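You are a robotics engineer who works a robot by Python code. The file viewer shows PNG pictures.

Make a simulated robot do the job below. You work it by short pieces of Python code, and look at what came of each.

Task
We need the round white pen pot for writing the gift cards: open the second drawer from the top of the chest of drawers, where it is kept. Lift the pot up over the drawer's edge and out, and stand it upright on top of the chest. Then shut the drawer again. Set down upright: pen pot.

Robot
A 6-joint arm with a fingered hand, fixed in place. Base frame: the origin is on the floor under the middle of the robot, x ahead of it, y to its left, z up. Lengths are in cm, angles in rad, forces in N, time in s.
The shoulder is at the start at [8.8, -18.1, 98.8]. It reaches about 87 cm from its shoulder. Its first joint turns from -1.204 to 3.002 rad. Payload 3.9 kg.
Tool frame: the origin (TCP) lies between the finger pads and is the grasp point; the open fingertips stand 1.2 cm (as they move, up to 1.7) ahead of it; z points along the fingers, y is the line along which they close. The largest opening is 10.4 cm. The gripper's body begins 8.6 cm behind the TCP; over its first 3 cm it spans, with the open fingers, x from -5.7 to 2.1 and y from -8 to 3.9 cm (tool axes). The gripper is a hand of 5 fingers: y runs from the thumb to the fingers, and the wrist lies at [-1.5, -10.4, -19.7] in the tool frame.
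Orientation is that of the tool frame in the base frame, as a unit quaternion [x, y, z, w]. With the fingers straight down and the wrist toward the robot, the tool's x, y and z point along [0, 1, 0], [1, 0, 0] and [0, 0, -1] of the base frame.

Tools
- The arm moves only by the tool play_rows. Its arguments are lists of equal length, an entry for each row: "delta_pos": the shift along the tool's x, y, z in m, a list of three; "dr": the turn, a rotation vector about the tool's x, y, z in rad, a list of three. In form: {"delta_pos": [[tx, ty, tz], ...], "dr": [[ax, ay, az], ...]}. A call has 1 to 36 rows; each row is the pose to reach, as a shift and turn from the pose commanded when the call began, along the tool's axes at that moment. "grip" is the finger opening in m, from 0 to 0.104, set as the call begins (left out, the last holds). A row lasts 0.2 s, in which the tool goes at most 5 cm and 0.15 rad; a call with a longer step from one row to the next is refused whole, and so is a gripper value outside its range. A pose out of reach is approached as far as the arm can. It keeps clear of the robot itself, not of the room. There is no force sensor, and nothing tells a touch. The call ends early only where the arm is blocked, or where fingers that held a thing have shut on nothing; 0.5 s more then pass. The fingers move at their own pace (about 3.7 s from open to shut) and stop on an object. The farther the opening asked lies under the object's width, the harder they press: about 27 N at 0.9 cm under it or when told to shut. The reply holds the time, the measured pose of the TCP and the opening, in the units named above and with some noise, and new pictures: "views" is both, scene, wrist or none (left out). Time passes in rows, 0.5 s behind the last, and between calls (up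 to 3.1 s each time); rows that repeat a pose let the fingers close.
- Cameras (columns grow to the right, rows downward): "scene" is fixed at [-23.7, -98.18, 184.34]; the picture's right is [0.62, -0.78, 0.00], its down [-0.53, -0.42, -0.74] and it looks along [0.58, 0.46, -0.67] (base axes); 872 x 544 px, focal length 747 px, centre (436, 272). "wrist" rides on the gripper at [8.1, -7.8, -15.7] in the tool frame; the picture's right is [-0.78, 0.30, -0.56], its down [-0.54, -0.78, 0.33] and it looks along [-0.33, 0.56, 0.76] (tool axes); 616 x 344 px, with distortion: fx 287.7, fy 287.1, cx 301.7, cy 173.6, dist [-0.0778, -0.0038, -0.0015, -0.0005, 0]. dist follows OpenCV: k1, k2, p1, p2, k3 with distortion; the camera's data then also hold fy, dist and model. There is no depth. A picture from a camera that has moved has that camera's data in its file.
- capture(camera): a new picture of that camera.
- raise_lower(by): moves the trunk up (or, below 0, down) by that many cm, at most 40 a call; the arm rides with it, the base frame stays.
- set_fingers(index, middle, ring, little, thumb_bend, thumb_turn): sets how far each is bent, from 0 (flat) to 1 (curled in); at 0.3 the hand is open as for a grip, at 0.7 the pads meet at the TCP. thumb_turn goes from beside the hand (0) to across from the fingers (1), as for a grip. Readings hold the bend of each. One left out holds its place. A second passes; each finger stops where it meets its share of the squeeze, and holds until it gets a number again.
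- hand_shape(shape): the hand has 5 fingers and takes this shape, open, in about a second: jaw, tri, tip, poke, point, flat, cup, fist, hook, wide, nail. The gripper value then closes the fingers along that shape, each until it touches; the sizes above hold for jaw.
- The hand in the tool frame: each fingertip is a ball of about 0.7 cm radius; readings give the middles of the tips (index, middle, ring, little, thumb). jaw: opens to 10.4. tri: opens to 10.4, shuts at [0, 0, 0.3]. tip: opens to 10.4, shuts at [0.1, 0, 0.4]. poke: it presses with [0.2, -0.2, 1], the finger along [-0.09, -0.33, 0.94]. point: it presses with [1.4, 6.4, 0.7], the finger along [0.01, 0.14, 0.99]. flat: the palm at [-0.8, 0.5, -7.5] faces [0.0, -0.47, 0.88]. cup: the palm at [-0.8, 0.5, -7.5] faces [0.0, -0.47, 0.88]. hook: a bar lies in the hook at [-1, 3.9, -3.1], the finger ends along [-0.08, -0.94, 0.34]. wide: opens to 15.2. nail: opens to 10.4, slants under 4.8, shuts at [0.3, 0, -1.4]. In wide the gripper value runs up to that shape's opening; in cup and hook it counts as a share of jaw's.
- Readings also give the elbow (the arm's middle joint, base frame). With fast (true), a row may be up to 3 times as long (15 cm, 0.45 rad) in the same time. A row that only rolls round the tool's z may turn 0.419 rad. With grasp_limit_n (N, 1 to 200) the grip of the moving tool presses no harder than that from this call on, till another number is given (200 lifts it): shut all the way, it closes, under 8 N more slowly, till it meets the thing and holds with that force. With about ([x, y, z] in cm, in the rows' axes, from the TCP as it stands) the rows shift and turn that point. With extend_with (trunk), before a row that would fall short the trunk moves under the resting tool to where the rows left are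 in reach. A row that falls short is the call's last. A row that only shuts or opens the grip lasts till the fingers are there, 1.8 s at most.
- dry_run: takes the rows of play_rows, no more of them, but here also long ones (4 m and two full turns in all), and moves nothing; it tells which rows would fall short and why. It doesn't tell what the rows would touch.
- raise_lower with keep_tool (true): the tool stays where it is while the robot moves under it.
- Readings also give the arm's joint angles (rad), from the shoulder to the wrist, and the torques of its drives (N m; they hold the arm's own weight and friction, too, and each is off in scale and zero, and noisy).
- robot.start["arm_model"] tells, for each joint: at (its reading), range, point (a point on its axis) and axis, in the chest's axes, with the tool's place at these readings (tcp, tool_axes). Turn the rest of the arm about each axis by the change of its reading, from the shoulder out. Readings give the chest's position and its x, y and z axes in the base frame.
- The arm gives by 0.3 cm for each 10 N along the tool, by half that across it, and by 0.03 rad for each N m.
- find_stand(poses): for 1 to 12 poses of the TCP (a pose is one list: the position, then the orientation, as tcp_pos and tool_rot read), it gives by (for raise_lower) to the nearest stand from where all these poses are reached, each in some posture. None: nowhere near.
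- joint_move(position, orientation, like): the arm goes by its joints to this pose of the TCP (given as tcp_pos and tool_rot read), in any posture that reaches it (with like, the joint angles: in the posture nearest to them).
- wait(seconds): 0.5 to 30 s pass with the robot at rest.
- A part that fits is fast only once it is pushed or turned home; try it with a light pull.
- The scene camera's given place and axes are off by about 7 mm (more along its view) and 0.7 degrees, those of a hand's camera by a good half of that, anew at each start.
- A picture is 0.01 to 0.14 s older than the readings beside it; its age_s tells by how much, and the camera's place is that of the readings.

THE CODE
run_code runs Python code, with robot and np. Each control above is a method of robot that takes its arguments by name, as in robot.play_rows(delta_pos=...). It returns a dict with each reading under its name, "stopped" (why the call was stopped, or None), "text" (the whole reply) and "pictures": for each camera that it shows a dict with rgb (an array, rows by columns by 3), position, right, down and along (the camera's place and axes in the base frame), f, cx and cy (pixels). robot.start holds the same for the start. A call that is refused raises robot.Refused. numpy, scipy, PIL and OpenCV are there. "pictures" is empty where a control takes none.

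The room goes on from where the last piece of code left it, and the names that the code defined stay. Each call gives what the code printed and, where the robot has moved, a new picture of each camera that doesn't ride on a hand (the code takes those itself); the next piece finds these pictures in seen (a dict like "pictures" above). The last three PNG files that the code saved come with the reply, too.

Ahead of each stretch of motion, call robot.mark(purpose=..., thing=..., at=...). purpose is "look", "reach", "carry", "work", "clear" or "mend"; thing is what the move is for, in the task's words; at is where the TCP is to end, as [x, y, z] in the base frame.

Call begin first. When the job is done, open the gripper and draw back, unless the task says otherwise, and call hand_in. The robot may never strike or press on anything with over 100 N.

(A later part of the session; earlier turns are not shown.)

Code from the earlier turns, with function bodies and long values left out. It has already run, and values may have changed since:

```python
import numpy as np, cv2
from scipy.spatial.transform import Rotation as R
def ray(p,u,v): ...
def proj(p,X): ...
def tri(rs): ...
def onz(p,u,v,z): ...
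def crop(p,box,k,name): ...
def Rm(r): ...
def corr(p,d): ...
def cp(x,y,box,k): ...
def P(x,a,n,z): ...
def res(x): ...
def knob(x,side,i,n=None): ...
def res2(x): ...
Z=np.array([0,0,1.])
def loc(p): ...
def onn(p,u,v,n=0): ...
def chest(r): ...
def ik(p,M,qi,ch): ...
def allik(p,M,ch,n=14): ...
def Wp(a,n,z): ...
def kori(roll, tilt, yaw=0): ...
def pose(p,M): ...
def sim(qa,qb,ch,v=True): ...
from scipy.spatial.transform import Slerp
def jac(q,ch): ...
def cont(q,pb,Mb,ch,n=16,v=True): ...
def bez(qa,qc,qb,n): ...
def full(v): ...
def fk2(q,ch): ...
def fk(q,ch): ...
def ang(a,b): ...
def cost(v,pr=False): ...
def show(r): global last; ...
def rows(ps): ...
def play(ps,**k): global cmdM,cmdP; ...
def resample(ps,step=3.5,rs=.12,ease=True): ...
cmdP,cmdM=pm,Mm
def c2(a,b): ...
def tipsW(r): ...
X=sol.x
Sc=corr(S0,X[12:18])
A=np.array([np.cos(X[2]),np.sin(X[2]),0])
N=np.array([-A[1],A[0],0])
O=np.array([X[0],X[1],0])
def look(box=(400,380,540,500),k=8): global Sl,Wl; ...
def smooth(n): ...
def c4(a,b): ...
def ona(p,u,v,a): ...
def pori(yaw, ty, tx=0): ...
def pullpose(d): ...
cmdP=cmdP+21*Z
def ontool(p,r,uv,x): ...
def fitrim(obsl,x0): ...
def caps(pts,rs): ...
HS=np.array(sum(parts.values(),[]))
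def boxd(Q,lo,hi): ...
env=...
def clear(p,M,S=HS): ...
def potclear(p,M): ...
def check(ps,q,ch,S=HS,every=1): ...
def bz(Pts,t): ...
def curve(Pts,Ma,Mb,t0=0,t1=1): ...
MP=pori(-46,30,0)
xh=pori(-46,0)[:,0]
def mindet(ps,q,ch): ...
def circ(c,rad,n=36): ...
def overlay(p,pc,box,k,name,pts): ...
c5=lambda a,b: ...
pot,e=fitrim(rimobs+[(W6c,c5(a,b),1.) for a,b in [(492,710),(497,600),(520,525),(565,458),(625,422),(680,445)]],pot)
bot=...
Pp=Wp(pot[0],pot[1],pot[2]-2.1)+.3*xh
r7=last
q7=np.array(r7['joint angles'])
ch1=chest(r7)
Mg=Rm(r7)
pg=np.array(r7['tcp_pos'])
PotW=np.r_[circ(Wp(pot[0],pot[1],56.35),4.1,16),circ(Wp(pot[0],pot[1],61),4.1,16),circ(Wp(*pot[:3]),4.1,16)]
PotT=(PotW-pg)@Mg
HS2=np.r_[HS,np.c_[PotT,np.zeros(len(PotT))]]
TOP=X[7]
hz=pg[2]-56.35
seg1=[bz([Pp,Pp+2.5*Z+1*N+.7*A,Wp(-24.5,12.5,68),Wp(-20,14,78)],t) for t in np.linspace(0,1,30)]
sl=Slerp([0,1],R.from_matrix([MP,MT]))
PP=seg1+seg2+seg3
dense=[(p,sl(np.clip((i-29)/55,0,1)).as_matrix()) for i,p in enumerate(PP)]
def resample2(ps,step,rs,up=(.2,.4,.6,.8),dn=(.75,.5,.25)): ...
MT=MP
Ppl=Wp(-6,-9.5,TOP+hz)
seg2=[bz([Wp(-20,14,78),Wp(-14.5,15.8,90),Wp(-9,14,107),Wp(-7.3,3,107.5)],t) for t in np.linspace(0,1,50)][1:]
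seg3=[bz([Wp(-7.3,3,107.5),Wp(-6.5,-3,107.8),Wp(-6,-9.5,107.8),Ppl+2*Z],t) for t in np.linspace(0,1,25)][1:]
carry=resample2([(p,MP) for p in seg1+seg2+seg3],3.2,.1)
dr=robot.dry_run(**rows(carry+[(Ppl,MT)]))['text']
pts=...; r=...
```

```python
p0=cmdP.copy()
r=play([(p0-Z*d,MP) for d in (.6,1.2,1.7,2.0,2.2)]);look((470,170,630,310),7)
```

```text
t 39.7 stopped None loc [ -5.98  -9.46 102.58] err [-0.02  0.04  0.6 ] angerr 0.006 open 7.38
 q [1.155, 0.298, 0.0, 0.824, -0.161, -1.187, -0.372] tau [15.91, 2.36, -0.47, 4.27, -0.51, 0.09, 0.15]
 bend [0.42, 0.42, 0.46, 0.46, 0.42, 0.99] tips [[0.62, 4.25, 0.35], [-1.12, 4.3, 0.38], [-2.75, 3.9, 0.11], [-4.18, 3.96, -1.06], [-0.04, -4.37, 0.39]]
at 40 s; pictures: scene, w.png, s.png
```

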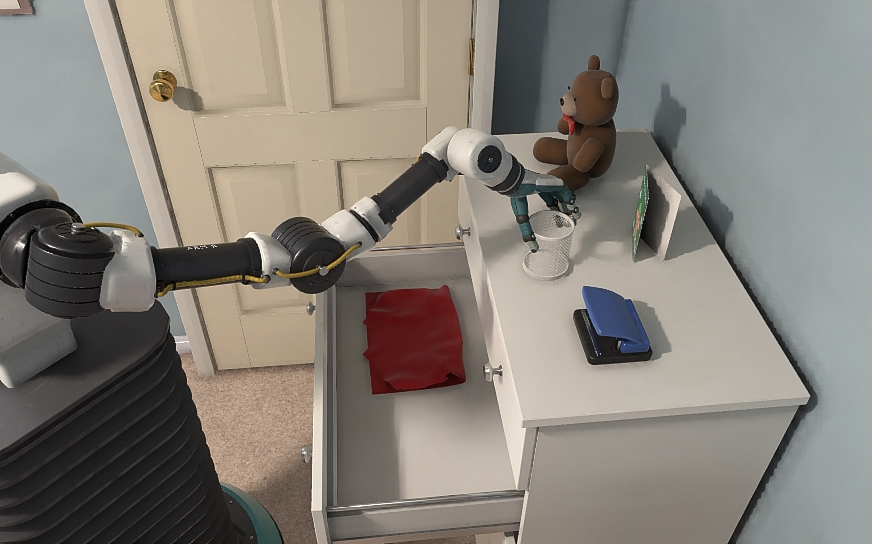

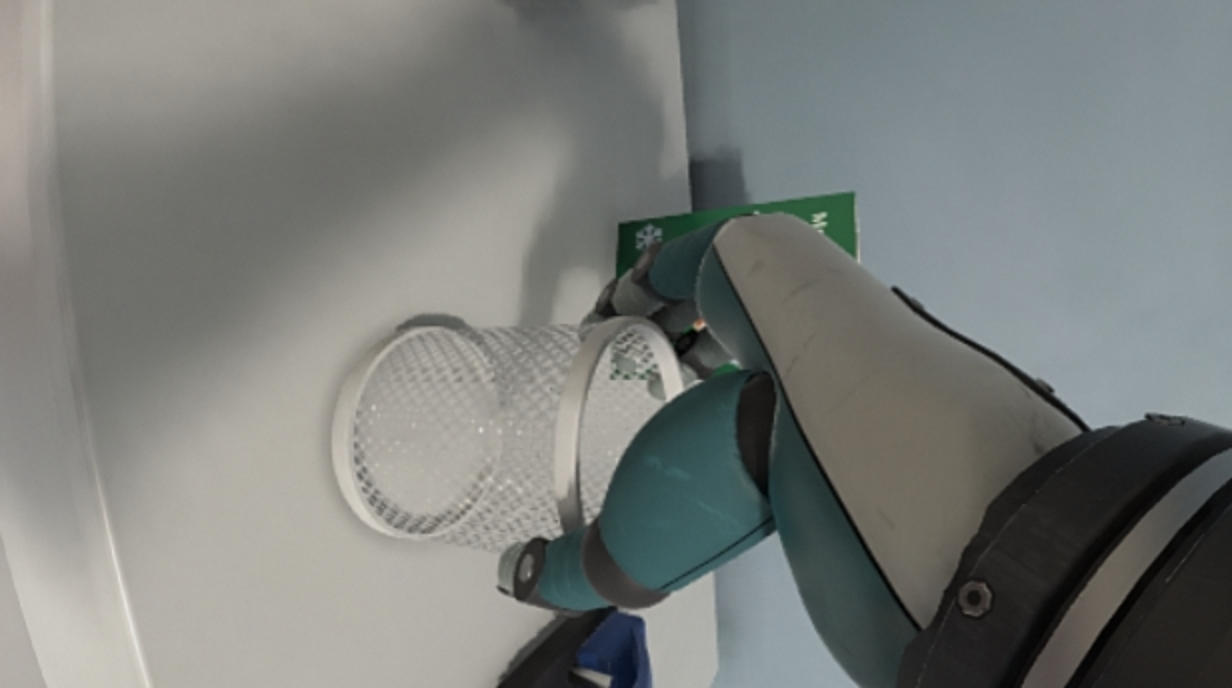

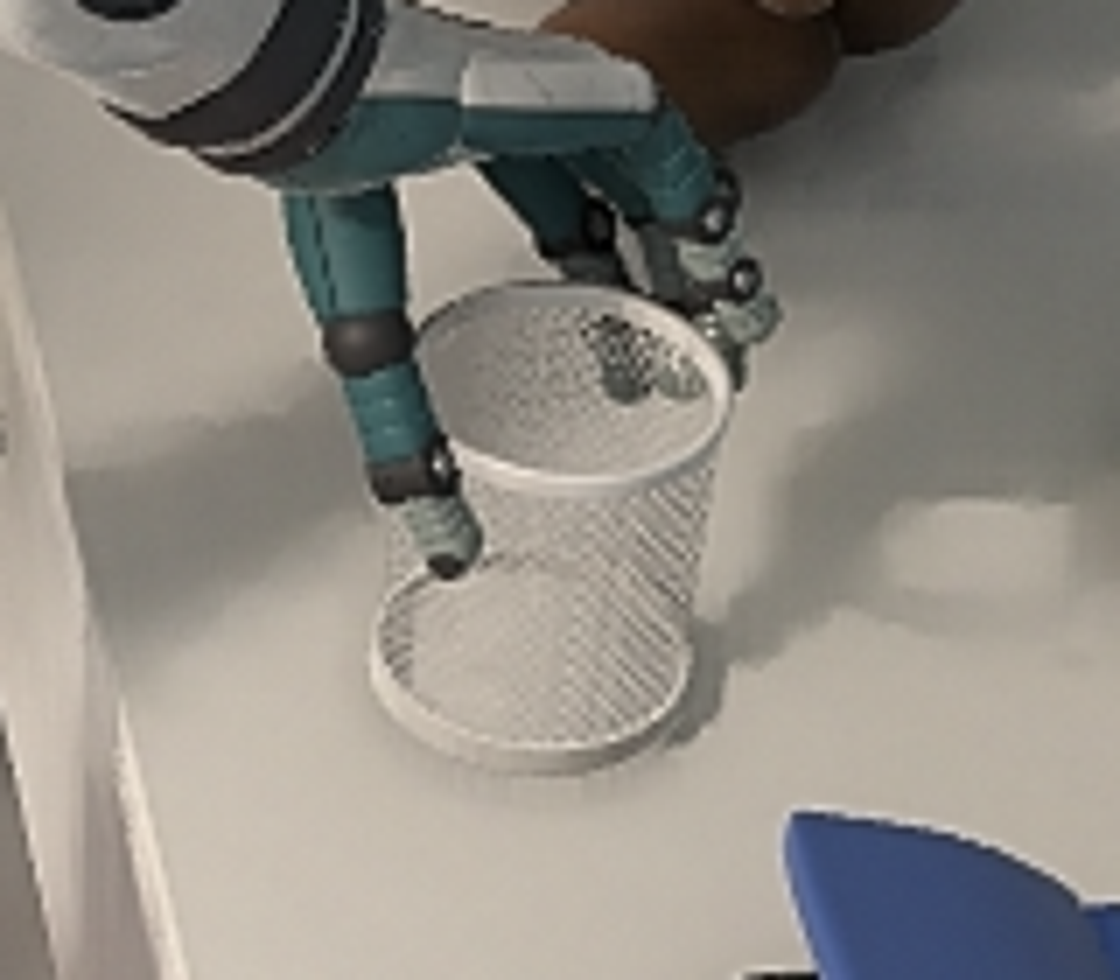

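```python
r8=last;q8=np.array(r8['joint angles']);ch1=chest(r8)
tipsT=np.array([(.6,5.5,.3),(-1.1,5.55,.4),(-2.8,5.6,0)])
out=[]
for a in(-12,-6,-28):
 for yaw in(-46,-60,-75,-90):
  for ty in (0,15,30):
   for tx in (10,20,30):
    M=pori(yaw,ty,tx);off=(HS[:,:3]@M.T)@N-HS[:,3];to=(tipsT@M.T)@N-.75
    q=np.array([-.6,.2,0,1.9,-.5,-.6,.2]);m=9;Q=[]
    for n in (37,28,18,9,0):
        p=Wp(a,n,68)-M@tipsT[1];p=p+N*(n-((p-O)@N+off.min()))
        q,e=ik(p,M,q,ch1);m=min(m,-fk2(q,ch1)[3]-e);Q.append(q)
        if n==37:ps0=p
        if m<.15:break
    if m>=.15:
        b=robot.find_stand(poses=[pose(ps0,M)])['by']
        print(a,yaw,ty,tx,'det %.2f rot %.2f'%(m,ang(M,MP)),'by',b,'tips',to-off.min(),Q[0],Q[-1])
```

```text
6 -0.39  0.    1.93 -0.56 -0.36 -0.05] [ 0.17  0.37  0.    1.24  0.18 -0.54 -0.09]
-12 -46 30 10 det 0.34 rot 0.17 by None tips [1.97 0.87 0.  ] [-0.65 -0.32  0.    1.74 -1.48 -0.34  0.74] [ 0.18  0.29  0.    1.12 -0.35 -0.44  0.13]
-12 -60 0 10 det 0.17 rot 0.58 by None tips [2.13 1.23 0.39] [-0.65 -0.4   0.    1.95 -0.52 -0.42  0.26] [ 0.18  0.37  0.    1.24  0.18 -0.59  0.26]
-12 -60 0 20 det 0.20 rot 0.64 by -10.0 tips [1.83 0.91 0.14] [-0.69 -0.13  0.    1.72 -1.69 -0.2   1.71] [ 0.14  0.34  0.    1.14  0.   -0.29  0.41]
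-12 -60 15 20 det 0.31 rot 0.43 by None tips [1.59 0.69 0.  ] [-0.66 -0.23  0.    1.68 -1.8  -0.34  1.5 ] [ 0.17  0.3   0.    1.03 -0.62 -0.28  0.75]
-12 -60 15 30 det 0.27 rot 0.55 by None tips [1.55 0.64 0.  ] [-0.64 -0.09  0.    1.58 -2.29 -0.43  2.12] [ 0.16  0.47  0.    0.87 -2.36 -0.13  2.63]
-12 -60 30 20 det 0.45 rot 0.31 by None tips [1.39 0.56 0.  ] [-0.61 -0.28  0.    1.6  -1.97 -0.5   1.4 ] [ 0.2   0.27  0.    0.91 -1.14 -0.35  1.03]
-12 -60 30 30 det 0.44 rot 0.45 by None tips [1.34 0.51 0.  ] [-0.61 -0.15  0.    1.52 -2.3  -0.55  1.83] [ 0.18  0.39  0.    0.8  -2.09 -0.26  2.07]
-12 -75 0 20 det 0.45 rot 0.74 by None tips [0.87 0.35 0.  ] [-0.62 -0.3   0.    1.66 -1.74 -0.41  1.73] [ 0.2   0.26  0.    1.01 -0.7  -0.38  1.16]
-12 -75 0 30 det 0.43 rot 0.81 by None tips [0.82 0.29 0.  ] [-0.6  -0.21  0.    1.54 -2.18 -0.53  2.25] [ 0.2   0.34  0.    0.81 -1.74 -0.28  2.26]
-12 -75 15 20 det 0.65 rot 0.55 by None tips [0.82 0.31 0.  ] [-0.57 -0.38  0.    1.6  -1.81 -0.57  1.52] [ 0.25  0.22  0.    0.93 -0.95 -0.5   1.14]
-12 -75 15 30 det 0.58 rot 0.62 by None tips [0.77 0.25 0.  ] [-0.56 -0.27  0.    1.49 -2.15 -0.64  1.94] [ 0.23  0.28  0.    0.78 -1.63 -0.4   1.87]
-12 -75 30 20 det 0.64 rot 0.45 by None tips [0.71 0.24 0.  ] [-0.5  -0.4   0.    1.5  -1.92 -0.75  1.38] [ 0.32  0.18  0.    0.79 -1.21 -0.61  1.14]
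-12 -75 30 30 det 0.71 rot 0.51 by None tips [0.66 0.18 0.  ] [-0.51 -0.31  0.    1.42 -2.17 -0.77  1.69] [ 0.29  0.24  0.    0.7  -1.68 -0.52  1.65]
-12 -90 0 30 det 0.73 rot 0.95 by None tips [0.09 0.   0.16] [-0.5  -0.35  0.    1.43 -2.07 -0.77  2.15] [ 0.32  0.2   0.    0.7  -1.51 -0.56  2.04]
-12 -90 15 30 det 0.79 rot 0.78 by None tips [0.09 0.   0.16] [-0.44 -0.39  0.    1.36 -2.04 -0.89  1.86] [ 0.38  0.17  0.    0.6  -1.52 -0.67  1.8 ]
-12 -90 30 30 det 0.70 rot 0.67 by None tips [0.09 0.   0.16] [-0.37 -0.4   0.    1.27 -2.04 -1.03  1.63] [ 0.48  0.14  0.    0.43 -1.62 -0.79  1.66]
-6 -46 0 20 det 0.27 rot 0.63 by None tips [2.89 1.65 0.53] [-0.6  -0.37  0.    1.92  0.03 -0.28 -0.39] [ 0.25  0.35  0.    1.14  0.64 -0.39 -0.34]
-6 -46 15 20 det 0.17 rot 0.44 by None tips [2.42 1.2  0.2 ] [-0.59 -0.22  0.    1.66 -1.72 -0.14  1.3 ] [ 0.25  0.27  0.    1.07  0.11 -0.27 -0.12]
-6 -60 0 20 det 0.26 rot 0.64 by None tips [1.83 0.91 0.14] [-0.57 -0.29  0.    1.65 -1.65 -0.2   1.5 ] [ 0.27  0.24  0.    1.02 -0.17 -0.29  0.47]
-6 -60 15 20 det 0.32 rot 0.43 by None tips [1.59 0.69 0.  ] [-0.54 -0.35  0.    1.6  -1.84 -0.36  1.41] [ 0.3   0.21  0.    0.89 -0.81 -0.29  0.86]
-6 -60 15 30 det 0.29 rot 0.55 by None tips [1.55 0.64 0.  ] [-0.53 -0.21  0.    1.51 -2.32 -0.42  2.02] [ 0.29  0.36  0.    0.75 -2.29 -0.16  2.44]
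-6 -60 30 20 det 0.49 rot 0.31 by None tips [1.39 0.56 0.  ] [-0.5  -0.39  0.    1.51 -2.02 -0.53  1.34] [ 0.33  0.19  0.    0.77 -1.29 -0.37  1.1 ]
-6 -60 30 30 det 0.45 rot 0.45 by None tips [1.34 0.51 0.  ] [-0.5  -0.26  0.    1.44 -2.34 -0.55  1.75] [ 0.32  0.3   0.    0.68 -2.12 -0.3   1.99]
-6 -75 0 20 det 0.33 rot 0.74 by None tips [0.87 0.35 0.  ] [-0.51 -0.4   0.    1.56 -1.81 -0.44  1.69] [ 0.33  0.18  0.    0.85 -0.88 -0.38  1.26]
-6 -75 0 30 det 0.46 rot 0.81 by None tips [0.82 0.29 0.  ] [-0.49 -0.31  0.    1.45 -2.22 -0.55  2.18] [ 0.33  0.25  0.    0.68 -1.82 -0.32  2.24]
-6 -75 15 30 det 0.58 rot 0.62 by None tips [0.77 0.25 0.  ] [-0.44 -0.36  0.    1.39 -2.19 -0.67  1.88] [ 0.38  0.2   0.    0.61 -1.75 -0.44  1.91]
-6 -75 30 30 det 0.62 rot 0.51 by None tips [0.66 0.18 0.  ] [-0.39 -0.39  0.    1.3  -2.2  -0.82  1.64] [ 0.45  0.16  0.    0.49 -1.82 -0.58  1.73]
-6 -90 0 30 det 0.22 rot 0.95 by None tips [0.09 0.   0.16] [-0.36 -0.4   0.    1.28 -2.11 -0.83  2.14] [ 0.49  0.13  0.    0.47 -1.67 -0.6   2.16]
-28 -46 15 10 det 0.15 rot 0.31 by 0.0 tips [2.65 1.45 0.4 ] [-1.01  0.33  0.    1.84 -1.47 -0.29  1.61] [-0.17  0.71  0.    1.34  0.54 -0.34 -0.08]
-28 -46 30 10 det 0.27 rot 0.17 by 0.0 tips [1.97 0.87 0.  ] [-0.95  0.18  0.    1.8  -1.6  -0.41  1.41] [-0.14  0.59  0.    1.23 -0.17 -0.27  0.29]
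-28 -60 0 10 det 0.16 rot 0.58 by 0.0 tips [2.13 1.23 0.39] [-1.    0.27  0.    1.87 -1.27 -0.27  1.71] [-0.15  0.71  0.    1.35  0.54 -0.39  0.27]
-28 -60 15 10 det 0.30 rot 0.35 by 0.0 tips [1.78 0.89 0.14] [-0.94  0.08  0.    1.88 -1.25 -0.41  1.3 ] [-0.12  0.6   0.    1.31  0.01 -0.45  0.46]
-28 -60 30 10 det 0.52 rot 0.22 by 0.0 tips [1.43 0.62 0.  ] [-0.87 -0.04  0.    1.81 -1.47 -0.54  1.21] [-0.07  0.5   0.    1.22 -0.45 -0.49  0.61]
-28 -60 30 20 det 0.25 rot 0.31 by -10.0 tips [1.39 0.56 0.  ] [-0.89  0.1   0.    1.69 -1.88 -0.57  1.74] [-0.11  0.59  0.    1.02 -1.33 -0.22  1.57]
-28 -60 30 30 det 0.44 rot 0.45 by -10.0 tips [1.34 0.51 0.  ] [-0.86  0.19  0.    1.56 -2.21 -0.68  2.13] [-0.09  0.68  0.    0.9  -2.36 -0.28  2.66]
-28 -75 0 10 det 0.28 rot 0.71 by 0.0 tips [0.92 0.42 0.  ] [-0.92  0.03  0.    1.91 -1.09 -0.43  1.46] [-0.09  0.59  0.    1.31  0.05 -0.51  0.78]
-28 -75 0 20 det 0.18 rot 0.74 by 0.0 tips [0.87 0.35 0.  ] [-0.91  0.13  0.    1.75 -1.73 -0.48  2.19] [-0.11  0.56  0.    1.11 -0.67 -0.21  1.46]
-28 -75 0 30 det 0.37 rot 0.81 by -10.0 tips [0.82 0.29 0.  ] [-0.86  0.14  0.    1.6  -2.09 -0.63  2.56] [-0.09  0.65  0.    0.93 -2.05 -0.23  2.91]
-28 -75 15 10 det 0.45 rot 0.53 by 0.0 tips [0.87 0.38 0.  ] [-0.84 -0.12  0.    1.88 -1.21 -0.58  1.22] [-0.02  0.5   0.    1.27 -0.27 -0.65  0.77]
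-28 -75 15 20 det 0.42 rot 0.55 by None tips [0.82 0.31 0.  ] [-0.86 -0.01  0.    1.73 -1.68 -0.58  1.8 ] [-0.07  0.5   0.    1.12 -0.77 -0.39  1.26]
-28 -75 15 30 det 0.46 rot 0.62 by -10.0 tips [0.77 0.25 0.  ] [-0.83  0.06  0.    1.59 -2.03 -0.69  2.2 ] [-0.07  0.56  0.    0.93 -1.7  -0.32  2.26]
-28 -75 30 10 det 0.68 rot 0.44 by None tips [0.77 0.31 0.  ] [-0.77 -0.2   0.    1.79 -1.42 -0.73  1.14] [ 0.05  0.41  0.    1.16 -0.59 -0.73  0.77]
-28 -75 30 20 det 0.63 rot 0.45 by None tips [0.71 0.24 0.  ] [-0.8  -0.1   0.    1.68 -1.74 -0.71  1.55] [-0.01  0.44  0.    1.05 -0.97 -0.52  1.17]
-28 -75 30 30 det 0.60 rot 0.51 by None tips [0.66 0.18 0.  ] [-0.79 -0.    0.    1.55 -2.03 -0.78  1.91] [-0.03  0.5   0.    0.9  -1.61 -0.43  1.87]
-28 -90 0 10 det 0.45 rot 0.90 by 0.0 tips [0.17 0.1  0.12] [-0.82 -0.15  0.    1.91 -1.12 -0.62  1.47] [ 0.01  0.49  0.    1.27 -0.23 -0.7   1.09]
-28 -90 0 20 det 0.58 rot 0.91 by None tips [0.08 0.   0.09] [-0.82 -0.08  0.    1.74 -1.59 -0.62  1.99] [-0.02  0.45  0.    1.13 -0.7  -0.51  1.5 ]
-28 -90 0 30 det 0.60 rot 0.95 by None tips [0.09 0.   0.16] [-0.78 -0.05  0.    1.59 -1.92 -0.75  2.35] [-0.01  0.46  0.    0.94 -1.36 -0.45  2.16]
-28 -90 15 10 det 0.64 rot 0.76 by None tips [0.17 0.1  0.12] [-0.73 -0.25  0.    1.85 -1.23 -0.79  1.26] [ 0.11  0.4   0.    1.17 -0.45 -0.85  0.98]
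-28 -90 15 20 det 0.80 rot 0.75 by None tips [0.08 0.   0.09] [-0.75 -0.18  0.    1.71 -1.58 -0.76  1.67] [ 0.05  0.39  0.    1.07 -0.8  -0.66  1.3 ]
-28 -90 15 30 det 0.75 rot 0.78 by None tips [0.09 0.   0.16] [-0.74 -0.11  0.    1.56 -1.88 -0.83  2.02] [ 0.04  0.41  0.    0.92 -1.3  -0.57  1.81]
-28 -90 30 10 det 0.88 rot 0.70 by None tips [0.17 0.1  0.12] [-0.63 -0.3   0.    1.74 -1.39 -0.97  1.14] [ 0.21  0.32  0.    1.01 -0.7  -0.94  0.92]
-28 -90 30 20 det 0.97 rot 0.66 by None tips [0.08 0.   0.09] [-0.67 -0.24  0.    1.64 -1.64 -0.91  1.45] [ 0.14  0.33  0.    0.96 -0.97 -0.78  1.18]
-28 -90 30 30 det 0.88 rot 0.67 by None tips [0.09 0.   0.16] [-0.68 -0.16  0.    1.51 -1.88 -0.94  1.75] [ 0.1   0.36  0.    0.85 -1.35 -0.68  1.58]
at 40 s; pictures: scene
```

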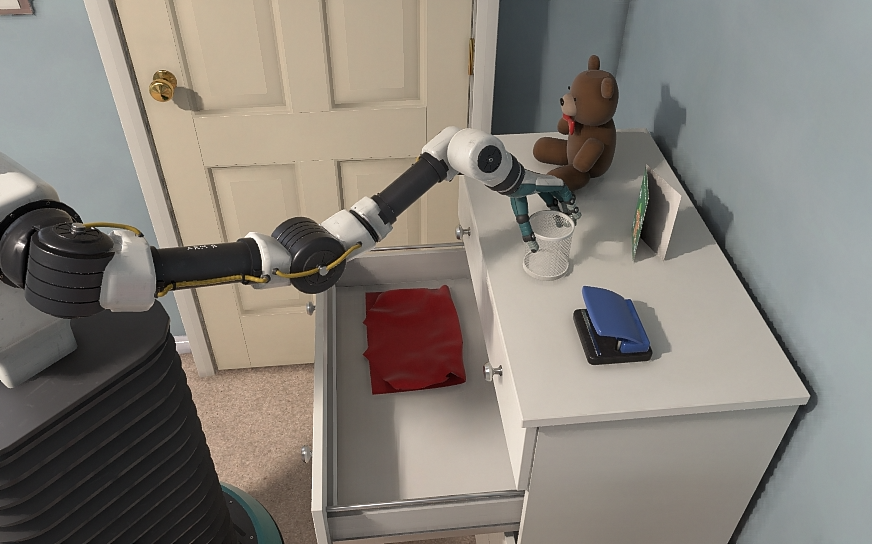

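```python
HS3=HS.copy()
def pushpose(a,n,z,M):
    off=(HS[:,:3]@M.T)@N-HS[:,3]
    p=Wp(a,n,z)-M@tipsT[1];return p+N*(n-((p-O)@N+off.min()))
out=[]
for a in(-27,-31):
 for yaw in(-50,-60,-70,-80):
  for ty in (15,25,35,45):
   for tx in (8,15,22,30):
    M=pori(yaw,ty,tx);off=(HS[:,:3]@M.T)@N-HS[:,3];to=(tipsT@M.T)@N-.75
    q=np.array([-.8,.1,0,1.8,-1.5,-.6,1.2]);m=9;Q=[]
    for n in (37,28,18,9,0):
        q,e=ik(pushpose(a,n,69.5,M),M,q,ch1);m=min(m,-fk2(q,ch1)[3]-e);Q.append(q)
        if m<.3:break
    if m>=.3 and robot.find_stand(poses=[pose(pushpose(a,37,69.5,M),M),pose(pushpose(a,37,76,M),M)])['by']==0:
        out.append((np.degrees(np.arcsin(-N@M@[0,.14,.99])),a,yaw,ty,tx,round(m,2),round(ang(M,MP),2),to-off.min(),Q[0],Q[-1]))
for o in sorted(out,key=lambda o:-o[0])[:14]:print(*o)
```

```text
56.09285735884109 -27 -50 45 30 0.48 0.55 [1.36 0.48 0.  ] [-0.88  0.24  0.    1.57 -2.31 -0.71  1.96] [-0.09  0.72  0.    0.92 -2.6  -0.34  2.63]
56.09285735884109 -31 -50 45 30 0.51 0.55 [1.36 0.48 0.  ] [-0.93  0.32  0.    1.54 -2.3  -0.78  2.04] [-0.14  0.77  0.    0.88 -2.64 -0.4   2.74]
50.978000029256144 -31 -50 45 22 0.39 0.43 [1.39 0.52 0.  ] [-0.95  0.25  0.    1.64 -2.1  -0.69  1.8 ] [-0.19  0.75  0.    0.98 -2.16 -0.26  2.27]
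49.67286235224877 -27 -50 35 30 0.39 0.5 [1.63 0.64 0.  ] [-0.9   0.29  0.    1.61 -2.3  -0.65  2.14] [-0.11  0.76  0.    0.97 -2.76 -0.28  2.98]
49.41922483676148 -31 -60 35 30 0.47 0.45 [1.25 0.45 0.  ] [-0.93  0.23  0.    1.59 -2.16 -0.74  2.06] [-0.16  0.73  0.    0.94 -2.22 -0.32  2.51]
44.43181963970499 -31 -60 25 30 0.4 0.47 [1.42 0.56 0.  ] [-0.95  0.29  0.    1.61 -2.16 -0.69  2.26] [-0.18  0.78  0.    0.97 -2.39 -0.27  2.88]
42.98410734997356 -31 -60 35 22 0.32 0.34 [1.29 0.49 0.  ] [-0.95  0.17  0.    1.69 -1.93 -0.65  1.79] [-0.18  0.67  0.    1.04 -1.53 -0.26  1.79]
40.44954137432287 -31 -70 15 30 0.39 0.59 [1.04 0.38 0.  ] [-0.93  0.2   0.    1.64 -2.05 -0.69  2.31] [-0.18  0.7   0.    0.98 -1.93 -0.26  2.59]
40.427727582047766 -27 -50 45 8 0.49 0.28 [1.45 0.58 0.  ] [-0.87 -0.05  0.    1.78 -1.7  -0.59  1.12] [-0.08  0.49  0.    1.19 -0.76 -0.45  0.6 ]
40.427727582047766 -31 -50 45 8 0.4 0.28 [1.45 0.58 0.  ] [-0.94  0.07  0.    1.78 -1.69 -0.62  1.24] [-0.16  0.58  0.    1.18 -0.8  -0.4   0.74]
37.075653712609295 -27 -60 35 15 0.46 0.26 [1.32 0.53 0.  ] [-0.88 -0.03  0.    1.78 -1.7  -0.58  1.36] [-0.09  0.5   0.    1.19 -0.75 -0.43  0.82]
37.075653712609295 -31 -60 35 15 0.37 0.26 [1.32 0.53 0.  ] [-0.95  0.08  0.    1.78 -1.69 -0.61  1.48] [-0.17  0.58  0.    1.18 -0.8  -0.38  0.97]
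36.55330789343343 -31 -70 25 22 0.37 0.42 [0.99 0.37 0.  ] [-0.93  0.09  0.    1.74 -1.78 -0.64  1.8 ] [-0.16  0.58  0.    1.12 -1.02 -0.35  1.42]
35.3878692348937 -31 -60 45 8 0.67 0.32 [1.14 0.45 0.  ] [-0.87 -0.07  0.    1.78 -1.61 -0.72  1.12] [-0.08  0.49  0.    1.19 -0.75 -0.6   0.68]
at 40 s; pictures: scene
```

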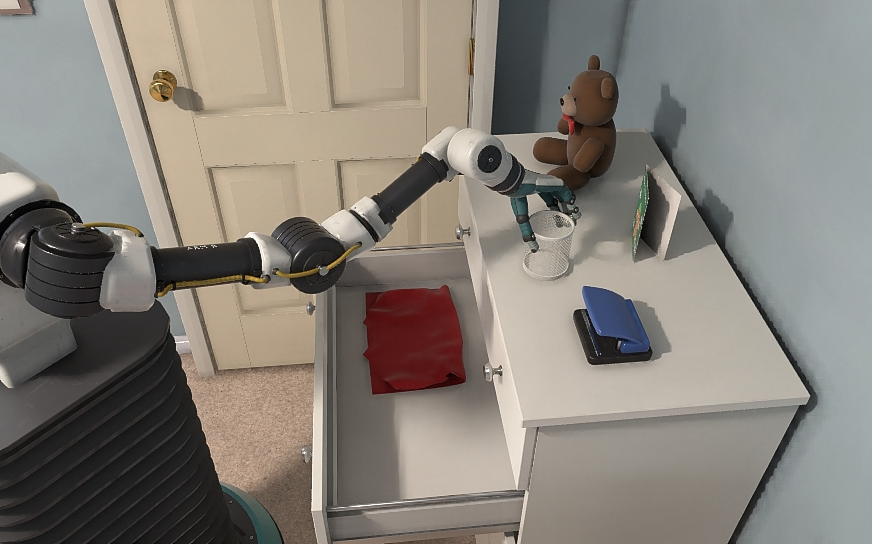

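```python
MC=pori(-52,42,10);PA,PZ=-28,68
Pc0=pushpose(PA,36.5,PZ,MC);print(loc(Pc0))
pr=cmdP+0.55*Z
env['knob2']=([-21.7,34,61.4],[-18.4,37.2,64.8])
p1=pr+6*Z+3.5*xh;p2=Wp(-17,27,90)
s1=[bz([pr,pr+3*Z+1.2*xh,p1],t) for t in np.linspace(0,1,12)]
s2=[bz([p1,p1+2.5*Z+2*xh+2*N,Wp(-10,17,101),p2],t) for t in np.linspace(0,1,50)][1:]
s3=[bz([p2,p2+(p2-Wp(-10,17,101))*.7,Pc0+14*Z+.5*N,Pc0],t) for t in np.linspace(0,1,40)][1:]
sl=Slerp([0,1],R.from_matrix([MP,MC]))
back=resample2([(p,sl(np.clip((i-20)/60,0,1)).as_matrix()) for i,p in enumerate(s1+s2+s3)],3.8,.1,up=(.25,.5,.75),dn=(.7,.35))
q9=check(back,q8,ch1)
print(len(back),robot.dry_run(**rows(back+[(pushpose(PA,n,PZ,MC),MC) for n in (30,20,10,0)]))['text'])
robot.mark(purpose='clear',thing='pen pot',at=p1.tolist())
r=play([(cmdP+Z*d,MP) for d in (.3,.5,.55,.55)],grip=0.104,grasp_limit_n=200);look((470,170,630,310),7)
```

```text
[-31.06  42.48  66.84]
[ -5.74  -9.25 103.37] [ 1.17  0.3   0.    0.81 -0.16 -1.2  -0.38] e0.0 det-1.08 arm21 top 7.5
[ -5.15  -8.68 105.  ] [ 1.19  0.28  0.    0.83 -0.17 -1.24 -0.38] e0.0 det-1.13 arm22 top 9.1
[ -4.11  -7.68 107.33] [ 1.22  0.26  0.    0.86 -0.2  -1.3  -0.38] e0.0 det-1.20 arm24 top 11.4
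[ -3.37  -5.   108.9 ] [ 1.18  0.23  0.    1.02 -0.22 -1.41 -0.38] e0.0 det-1.37 arm26 top 13.0
[ -4.06  -1.5  108.17] [ 1.05  0.21  0.    1.26 -0.23 -1.52 -0.37] e0.0 det-1.43 arm26 top 12.3
[ -5.03   1.81 106.98] [ 0.93  0.19  0.    1.46 -0.26 -1.59 -0.37] e0.0 det-1.36 arm24 top 11.2
[ -6.13   4.99 105.57] [ 0.82  0.17  0.    1.63 -0.29 -1.64 -0.37] e0.0 det-1.22 arm21 top 9.8
[ -7.31   8.08 104.02] [ 0.71  0.14  0.    1.77 -0.33 -1.67 -0.38] e0.0 det-1.07 arm19 top 8.9
[ -8.55  11.08 102.34] [ 0.6   0.11  0.    1.9  -0.37 -1.68 -0.39] e0.0 det-0.93 arm17 top 9.1
[ -9.84  13.99 100.56] [ 0.5   0.07  0.    2.01 -0.43 -1.67 -0.4 ] e0.0 det-0.80 arm17 top 9.9
[-11.18  16.82  98.68] [ 0.38  0.01  0.    2.11 -0.48 -1.64 -0.42] e0.0 det-0.68 arm17 top 11.3
[-12.56  19.55  96.69] [ 0.27 -0.05  0.    2.19 -0.54 -1.58 -0.44] e0.0 det-0.58 arm19 top 13.1
[-13.99  22.18  94.59] [ 0.14 -0.12  0.    2.26 -0.6  -1.5  -0.45] e0.0 det-0.50 arm22 top 15.2
[-15.47  24.67  92.37] [ 0.   -0.19  0.    2.31 -0.65 -1.38 -0.46] e0.0 det-0.43 arm25 top 17.6
[-16.99  26.99  90.01] [-0.14 -0.25  0.    2.34 -0.69 -1.24 -0.44] e0.0 det-0.37 arm26 front 15.0
[-18.69  29.29  87.73] [-0.29 -0.3   0.    2.35 -0.72 -1.09 -0.41] e0.0 det-0.32 arm27 front 12.6
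[-20.61  31.66  85.73] [-0.44 -0.35  0.    2.35 -0.76 -0.93 -0.35] e0.0 det-0.26 arm26 front 10.7
[-22.65  34.03  83.85] [-0.59 -0.36  0.    2.34 -0.82 -0.77 -0.24] e0.0 det-0.22 arm25 front 9.4
[-24.73  36.34  81.93] [-0.73 -0.33  0.    2.29 -0.94 -0.63 -0.04] e0.0 det-0.19 arm25 front 7.6
[-26.76  38.48  79.78] [-0.85 -0.25  0.    2.22 -1.13 -0.56  0.29] e0.0 det-0.20 arm25 front 5.6
[-28.58  40.32  77.22] [-0.92 -0.15  0.    2.13 -1.32 -0.54  0.62] e0.0 det-0.27 arm25 front 3.8
[-29.99  41.65  74.14] [-0.95 -0.07  0.    2.01 -1.48 -0.55  0.89] e0.0 det-0.39 arm24 front 2.7
[-30.8   42.35  70.66] [-0.92 -0.01  0.    1.88 -1.6  -0.57  1.1 ] e0.0 det-0.52 arm23 front 2.4
[-31.03  42.49  68.12] [-0.88  0.01  0.    1.78 -1.68 -0.58  1.21] e0.0 det-0.62 arm22 front 2.5
[-31.06  42.48  66.84] [-0.86  0.02  0.    1.73 -1.71 -0.59  1.26] e0.0 det-0.67 arm22 front 2.5
25 would fall short: row 13, 14, 15, 16, 17, 18, 19, 20, 21, 22, 23, 24, 25, 26, 27, 28 (row 13: the arm would meet the robot's body; short by 2.4 cm and 0.017 rad; another posture of the arm reaches the last pose; with extend_with the robot looks for a place from which the rows are in reach)
fingertips at the last pose, as now bent (base frame): [[44.7, -55.9, 66.7], [44.7, -57.1, 67.8], [44.0, -58.1, 69.1], [43.8, -58.4, 71.0], [36.0, -56.2, 66.1]]
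t 40.9 stopped None loc [ -6.03  -9.63 102.55] err [ 0.07 -0.11  0.02] angerr 0.002 open 9.66
 q [1.161, 0.3, 0.0, 0.824, -0.159, -1.194, -0.375] tau [20.84, 2.72, -0.59, 6.1, -0.93, 0.92, 0.05]
 bend [0.31, 0.3, 0.3, 0.32, 0.34, 0.98] tips [[0.65, 5.83, 0.33], [-1.14, 5.86, 0.46], [-2.8, 5.93, -0.02], [-4.24, 5.46, -1.77], [0.08, -6.0, 0.22]]
at 41 s; pictures: scene, w.png, s.png
```

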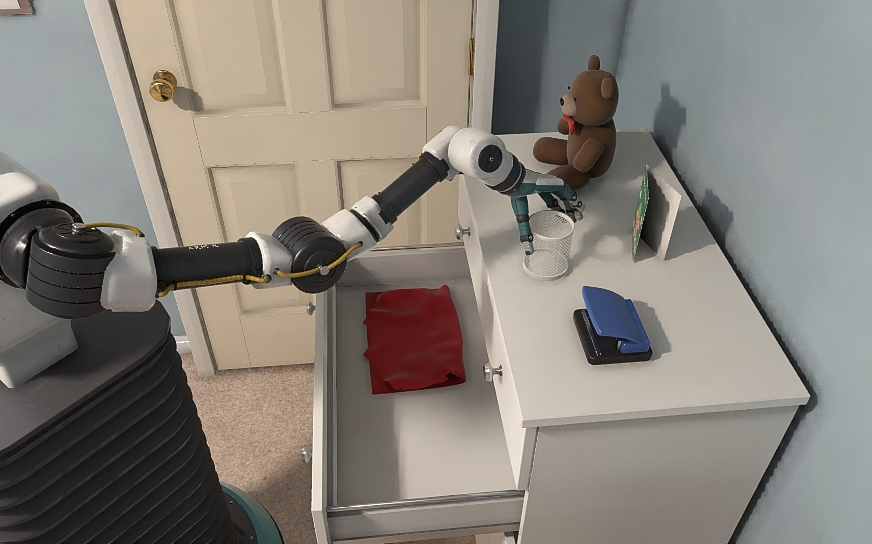

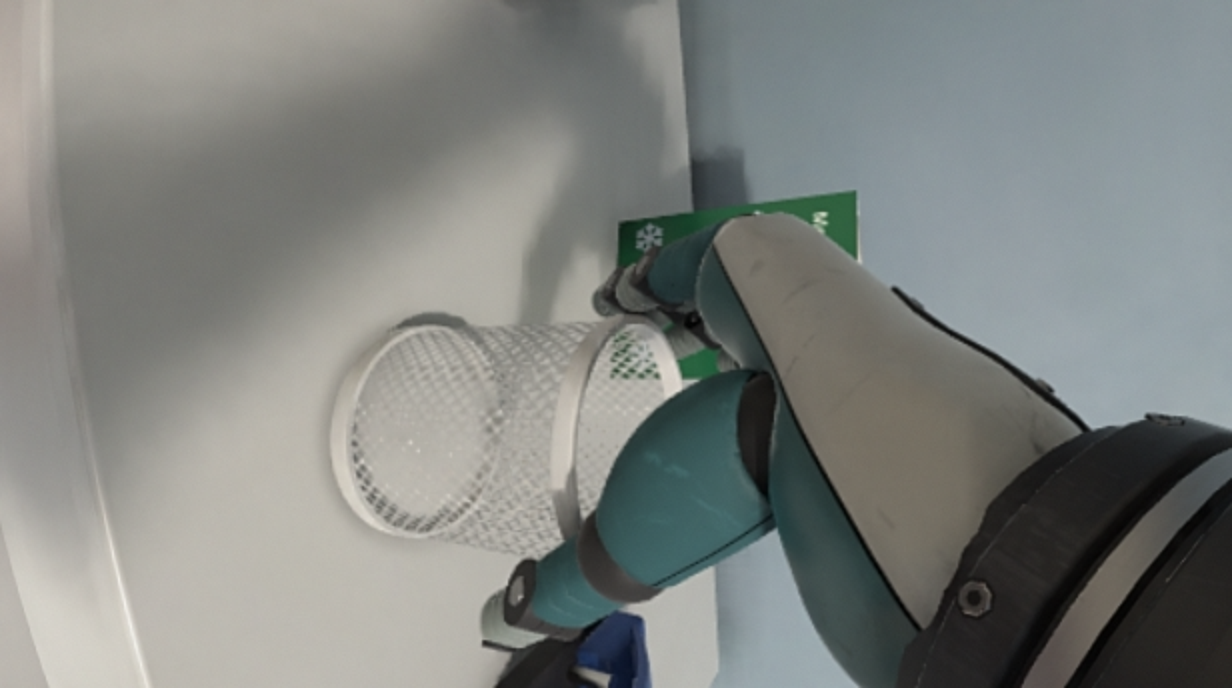

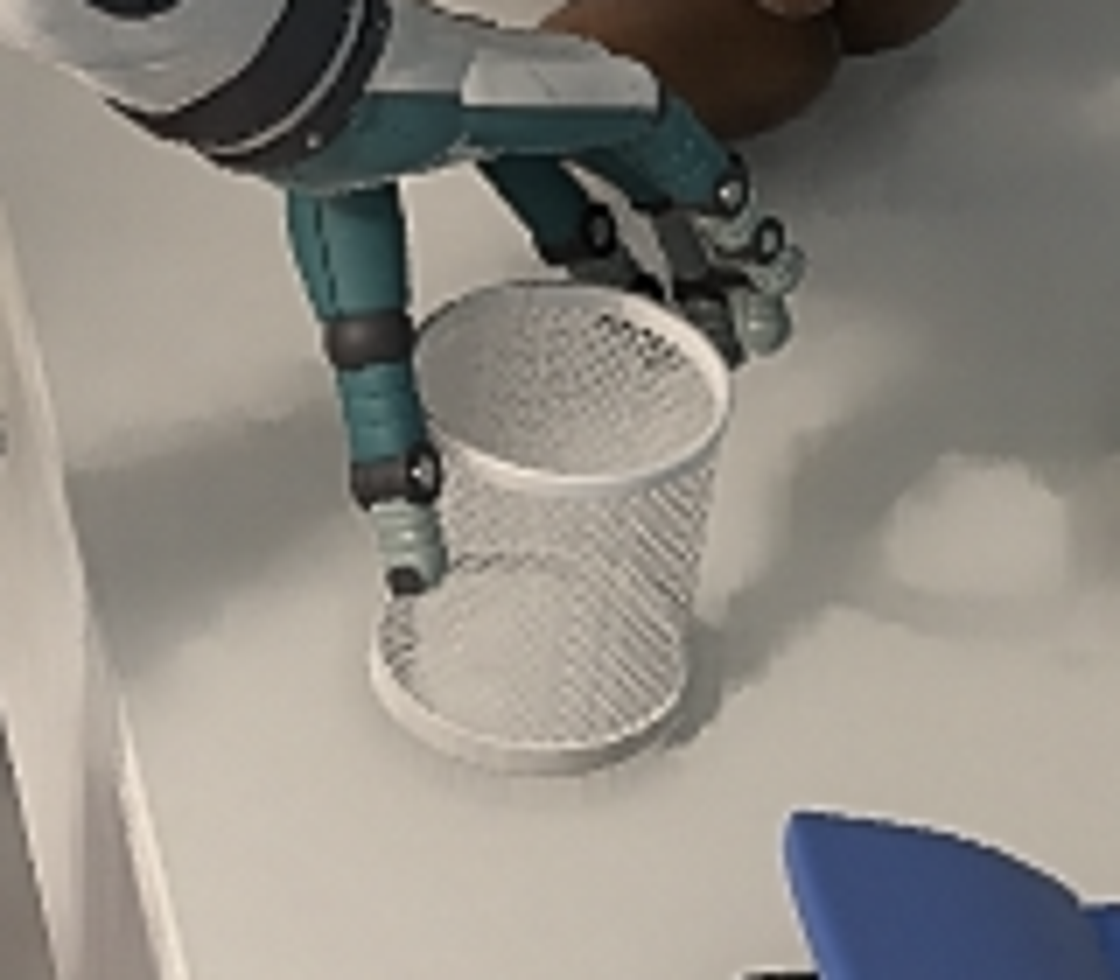

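```python
q8=np.array(last['joint angles']);pr=cmdP.copy();p1=pr+5.5*Z+2.5*xh
s1=[bz([pr,pr+3*Z+.8*xh,p1],t) for t in np.linspace(0,1,12)]
res_=[]
for a2,n2,z2 in [(-23,22,88),(-26,24,86),(-23,20,85),(-26,22,84),(-28,24,84),(-29,27,83)]:
  for i0,i1 in [(20,80),(20,55),(50,95)]:
    p2=Wp(a2,n2,z2);c1=Wp(-14,13,101)
    s2=[bz([p1,p1+2.5*Z+1*xh+4*N,c1,p2],t) for t in np.linspace(0,1,50)][1:]
    s3=[bz([p2,p2+(p2-c1)*.25,Pc0+16*Z+.8*N,Pc0],t) for t in np.linspace(0,1,40)][1:]
    bk=resample2([(p,sl(np.clip((i-i0)/(i1-i0),0,1)).as_matrix()) for i,p in enumerate(s1+s2+s3)],3.8,.1,up=(.25,.5,.75),dn=(.7,.35))
    dr=robot.dry_run(**rows(bk+[(pushpose(PA,n,PZ,MC),MC) for n in (30,20,10,0)]))['text']
    m=mindet(bk,q8,ch1);c=min(min(clear(*p).values()) for p in bk)
    print(a2,n2,z2,i0,i1,len(bk),round(m,2),c,dr[:60].split('\n')[0]);res_.append((m,c,dr.startswith('every'),bk))
```

```text
-23 22 88 20 80 24 0.23 2.3 would fall short: row 18, 19, 20, 21, 22, 23, 24, 25 (row 18
-23 22 88 20 55 24 0.23 2.3 would fall short: row 18, 19, 20, 21, 22, 23, 24, 25 (row 18
-23 22 88 50 95 24 0.21 2.3 would fall short: row 19, 20, 21, 22, 23, 24, 25 (row 19: th
-26 24 86 20 80 24 0.24 2.3 would fall short: row 20, 21, 23, 24, 25, 26 (row 20: the ar
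-26 24 86 20 55 24 0.24 2.3 would fall short: row 20, 21, 23, 24, 25, 26 (row 20: the ar
-26 24 86 50 95 24 0.21 2.3 would fall short: row 20, 21, 22, 23, 24, 25 (row 20: the ar
-23 20 85 20 80 24 0.27 2.0 would fall short: row 20, 21, 23, 24, 25, 26 (row 20: the ar
-23 20 85 20 55 24 0.27 2.0 would fall short: row 20, 21, 23, 24, 25, 26 (row 20: the ar
-23 20 85 50 95 24 0.25 2.0 would fall short: row 20, 21, 22, 23, 24, 25 (row 20: the ar
-26 22 84 20 80 25 0.27 2.2 would fall short: row 24, 25, 26, 27 (row 24: the arm would 
-26 22 84 20 55 25 0.27 2.2 would fall short: row 24, 25, 26, 27 (row 24: the arm would 
-26 22 84 50 95 25 0.24 2.1 would fall short: row 24, 25, 26, 27 (row 24: the arm would 
-28 24 84 20 80 25 0.25 2.3 would fall short: row 24, 25, 26, 27 (row 24: the arm would 
-28 24 84 20 55 25 0.26 2.3 would fall short: row 24, 25, 26, 27 (row 24: the arm would 
-28 24 84 50 95 25 0.18 2.3 would fall short: row 24, 25, 26, 27 (row 24: the arm would 
-29 27 83 20 80 25 0.24 2.4 would fall short: row 24, 25, 26, 27 (row 24: the arm would 
-29 27 83 20 55 25 0.26 2.4 would fall short: row 24, 25, 26, 27 (row 24: the arm would 
-29 27 83 50 95 25 0.18 2.4 would fall short: row 24, 25, 26, 27 (row 24: the arm would
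at 47 s; pictures: scene
```

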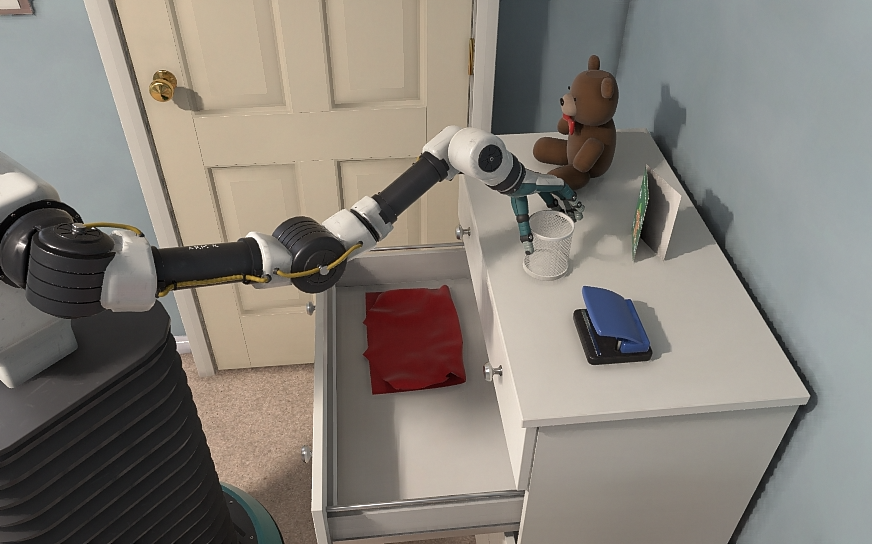

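```python
MC=pori(-50,40,10);PA,PZ=-31,68.5
Pc0=pushpose(PA,36.5,PZ,MC);sl=Slerp([0,1],R.from_matrix([MP,MC]))
p2=Wp(-26.5,23,85);c1=Wp(-14,13,101)
s2=[bz([p1,p1+2.5*Z+1*xh+4*N,c1,p2],t) for t in np.linspace(0,1,50)][1:]
s3=[bz([p2,p2+(p2-c1)*.25,Pc0+16*Z+1.2*N,Pc0],t) for t in np.linspace(0,1,40)][1:]
bk=resample2([(p,sl(np.clip((i-20)/50,0,1)).as_matrix()) for i,p in enumerate(s1+s2+s3)],3.8,.1,up=(.25,.5,.75),dn=(.8,.6,.3))
dr=robot.dry_run(**rows(bk+[(pushpose(PA,n,PZ,MC),MC) for n in (30,20,10,-1)]))['text'];print(dr)
q9=check(bk,q8,ch1,every=2)
potold=pot.copy();pot=np.r_[pot[:3]+loc(r8['tcp_pos'])-loc(pg),pot[3]]
pc=[min(v[0] for v in potclear(*p).values()) for p in bk[:8]];print(pot,pc)
c=min(min(clear(*p).values()) for p in bk);print(c,mindet([(pushpose(PA,n,PZ,MC),MC) for n in range(36,-2,-3)],q9,ch1))
if dr.startswith('every') and c>2.2 and min(pc[2:])>1.2:
    robot.mark(purpose='reach',thing='front of the second drawer',at=Pc0.tolist())
    r=play(bk);look((200,380,400,544),6)
```

```text
every row is in reach
fingertips at the last pose, as now bent (base frame): [[44.7, -58.5, 67.5], [44.7, -59.9, 68.5], [44.5, -60.9, 69.9], [43.7, -60.9, 72.1], [33.0, -59.2, 66.4]]
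[ -5.81  -9.32 103.43] [ 1.18  0.3   0.    0.81 -0.16 -1.2  -0.38] e0.0 det-1.08 arm21 top 7.5
[ -4.39  -7.95 107.63] [ 1.23  0.27  0.    0.85 -0.19 -1.29 -0.39] e0.0 det-1.19 arm24 punch 11.2
[ -6.13  -1.35 107.35] [ 0.99  0.26  0.    1.34 -0.19 -1.54 -0.38] e0.0 det-1.38 arm25 top 11.5
[ -9.59   4.46 104.24] [ 0.73  0.28  0.    1.72 -0.18 -1.64 -0.35] e0.0 det-1.07 arm19 top 8.5
[-13.36   9.61 100.4 ] [ 0.46  0.32  0.    1.99 -0.17 -1.65 -0.28] e0.0 det-0.73 arm16 top 6.8
[-17.29  14.25  96.09] [ 0.17  0.38  0.    2.19 -0.18 -1.58 -0.16] e0.0 det-0.48 arm15 top 7.9
[-21.32  18.42  91.41] [-0.15  0.46  0.    2.3  -0.24 -1.41  0.01] e0.0 det-0.32 arm19 top 11.4
[-25.41  22.11  86.38] [-0.46  0.51  0.    2.3  -0.38 -1.18  0.24] e0.0 det-0.26 arm22 front 12.7
[-29.01  27.24  82.81] [-0.72  0.44  0.    2.27 -0.66 -0.96  0.44] e0.0 det-0.24 arm21 front 7.6
[-31.47  33.96  80.74] [-0.92  0.27  0.    2.26 -0.92 -0.78  0.57] e0.0 det-0.22 arm22 front 6.4
[-33.32  39.89  76.76] [-1.05  0.16  0.    2.12 -1.29 -0.61  0.91] e0.0 det-0.30 arm24 front 3.2
[-34.12  42.4   70.71] [-1.01  0.14  0.    1.89 -1.59 -0.58  1.25] e0.0 det-0.51 arm23 front 2.5
[-34.19  42.45  67.36] [-0.94  0.14  0.    1.76 -1.69 -0.57  1.38] e0.0 det-0.63 arm22 front 2.5
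[ -6.35  -9.69 104.55   3.97] [0.3, 0.7, 2.5, 2.8, 2.3, 2.4, 3.9, 6.7]
2.5 0.26919357714014147
t 55.2 stopped None loc [-34.33  42.32  67.38] err [-0.   -0.19  0.02] angerr 0.006 open 9.68
 q [-0.942, 0.141, 0.0, 1.765, -1.674, -0.572, 1.361] tau [-6.93, 1.41, -0.66, 4.42, -0.15, -0.51, -0.02]
 bend [0.31, 0.3, 0.3, 0.33, 0.34, 0.97] tips [[0.65, 5.83, 0.33], [-1.14, 5.86, 0.46], [-2.8, 5.93, -0.02], [-4.11, 5.36, -1.72], [0.08, -6.0, 0.22]]
at 55 s; pictures: scene, w.png, s.png
```

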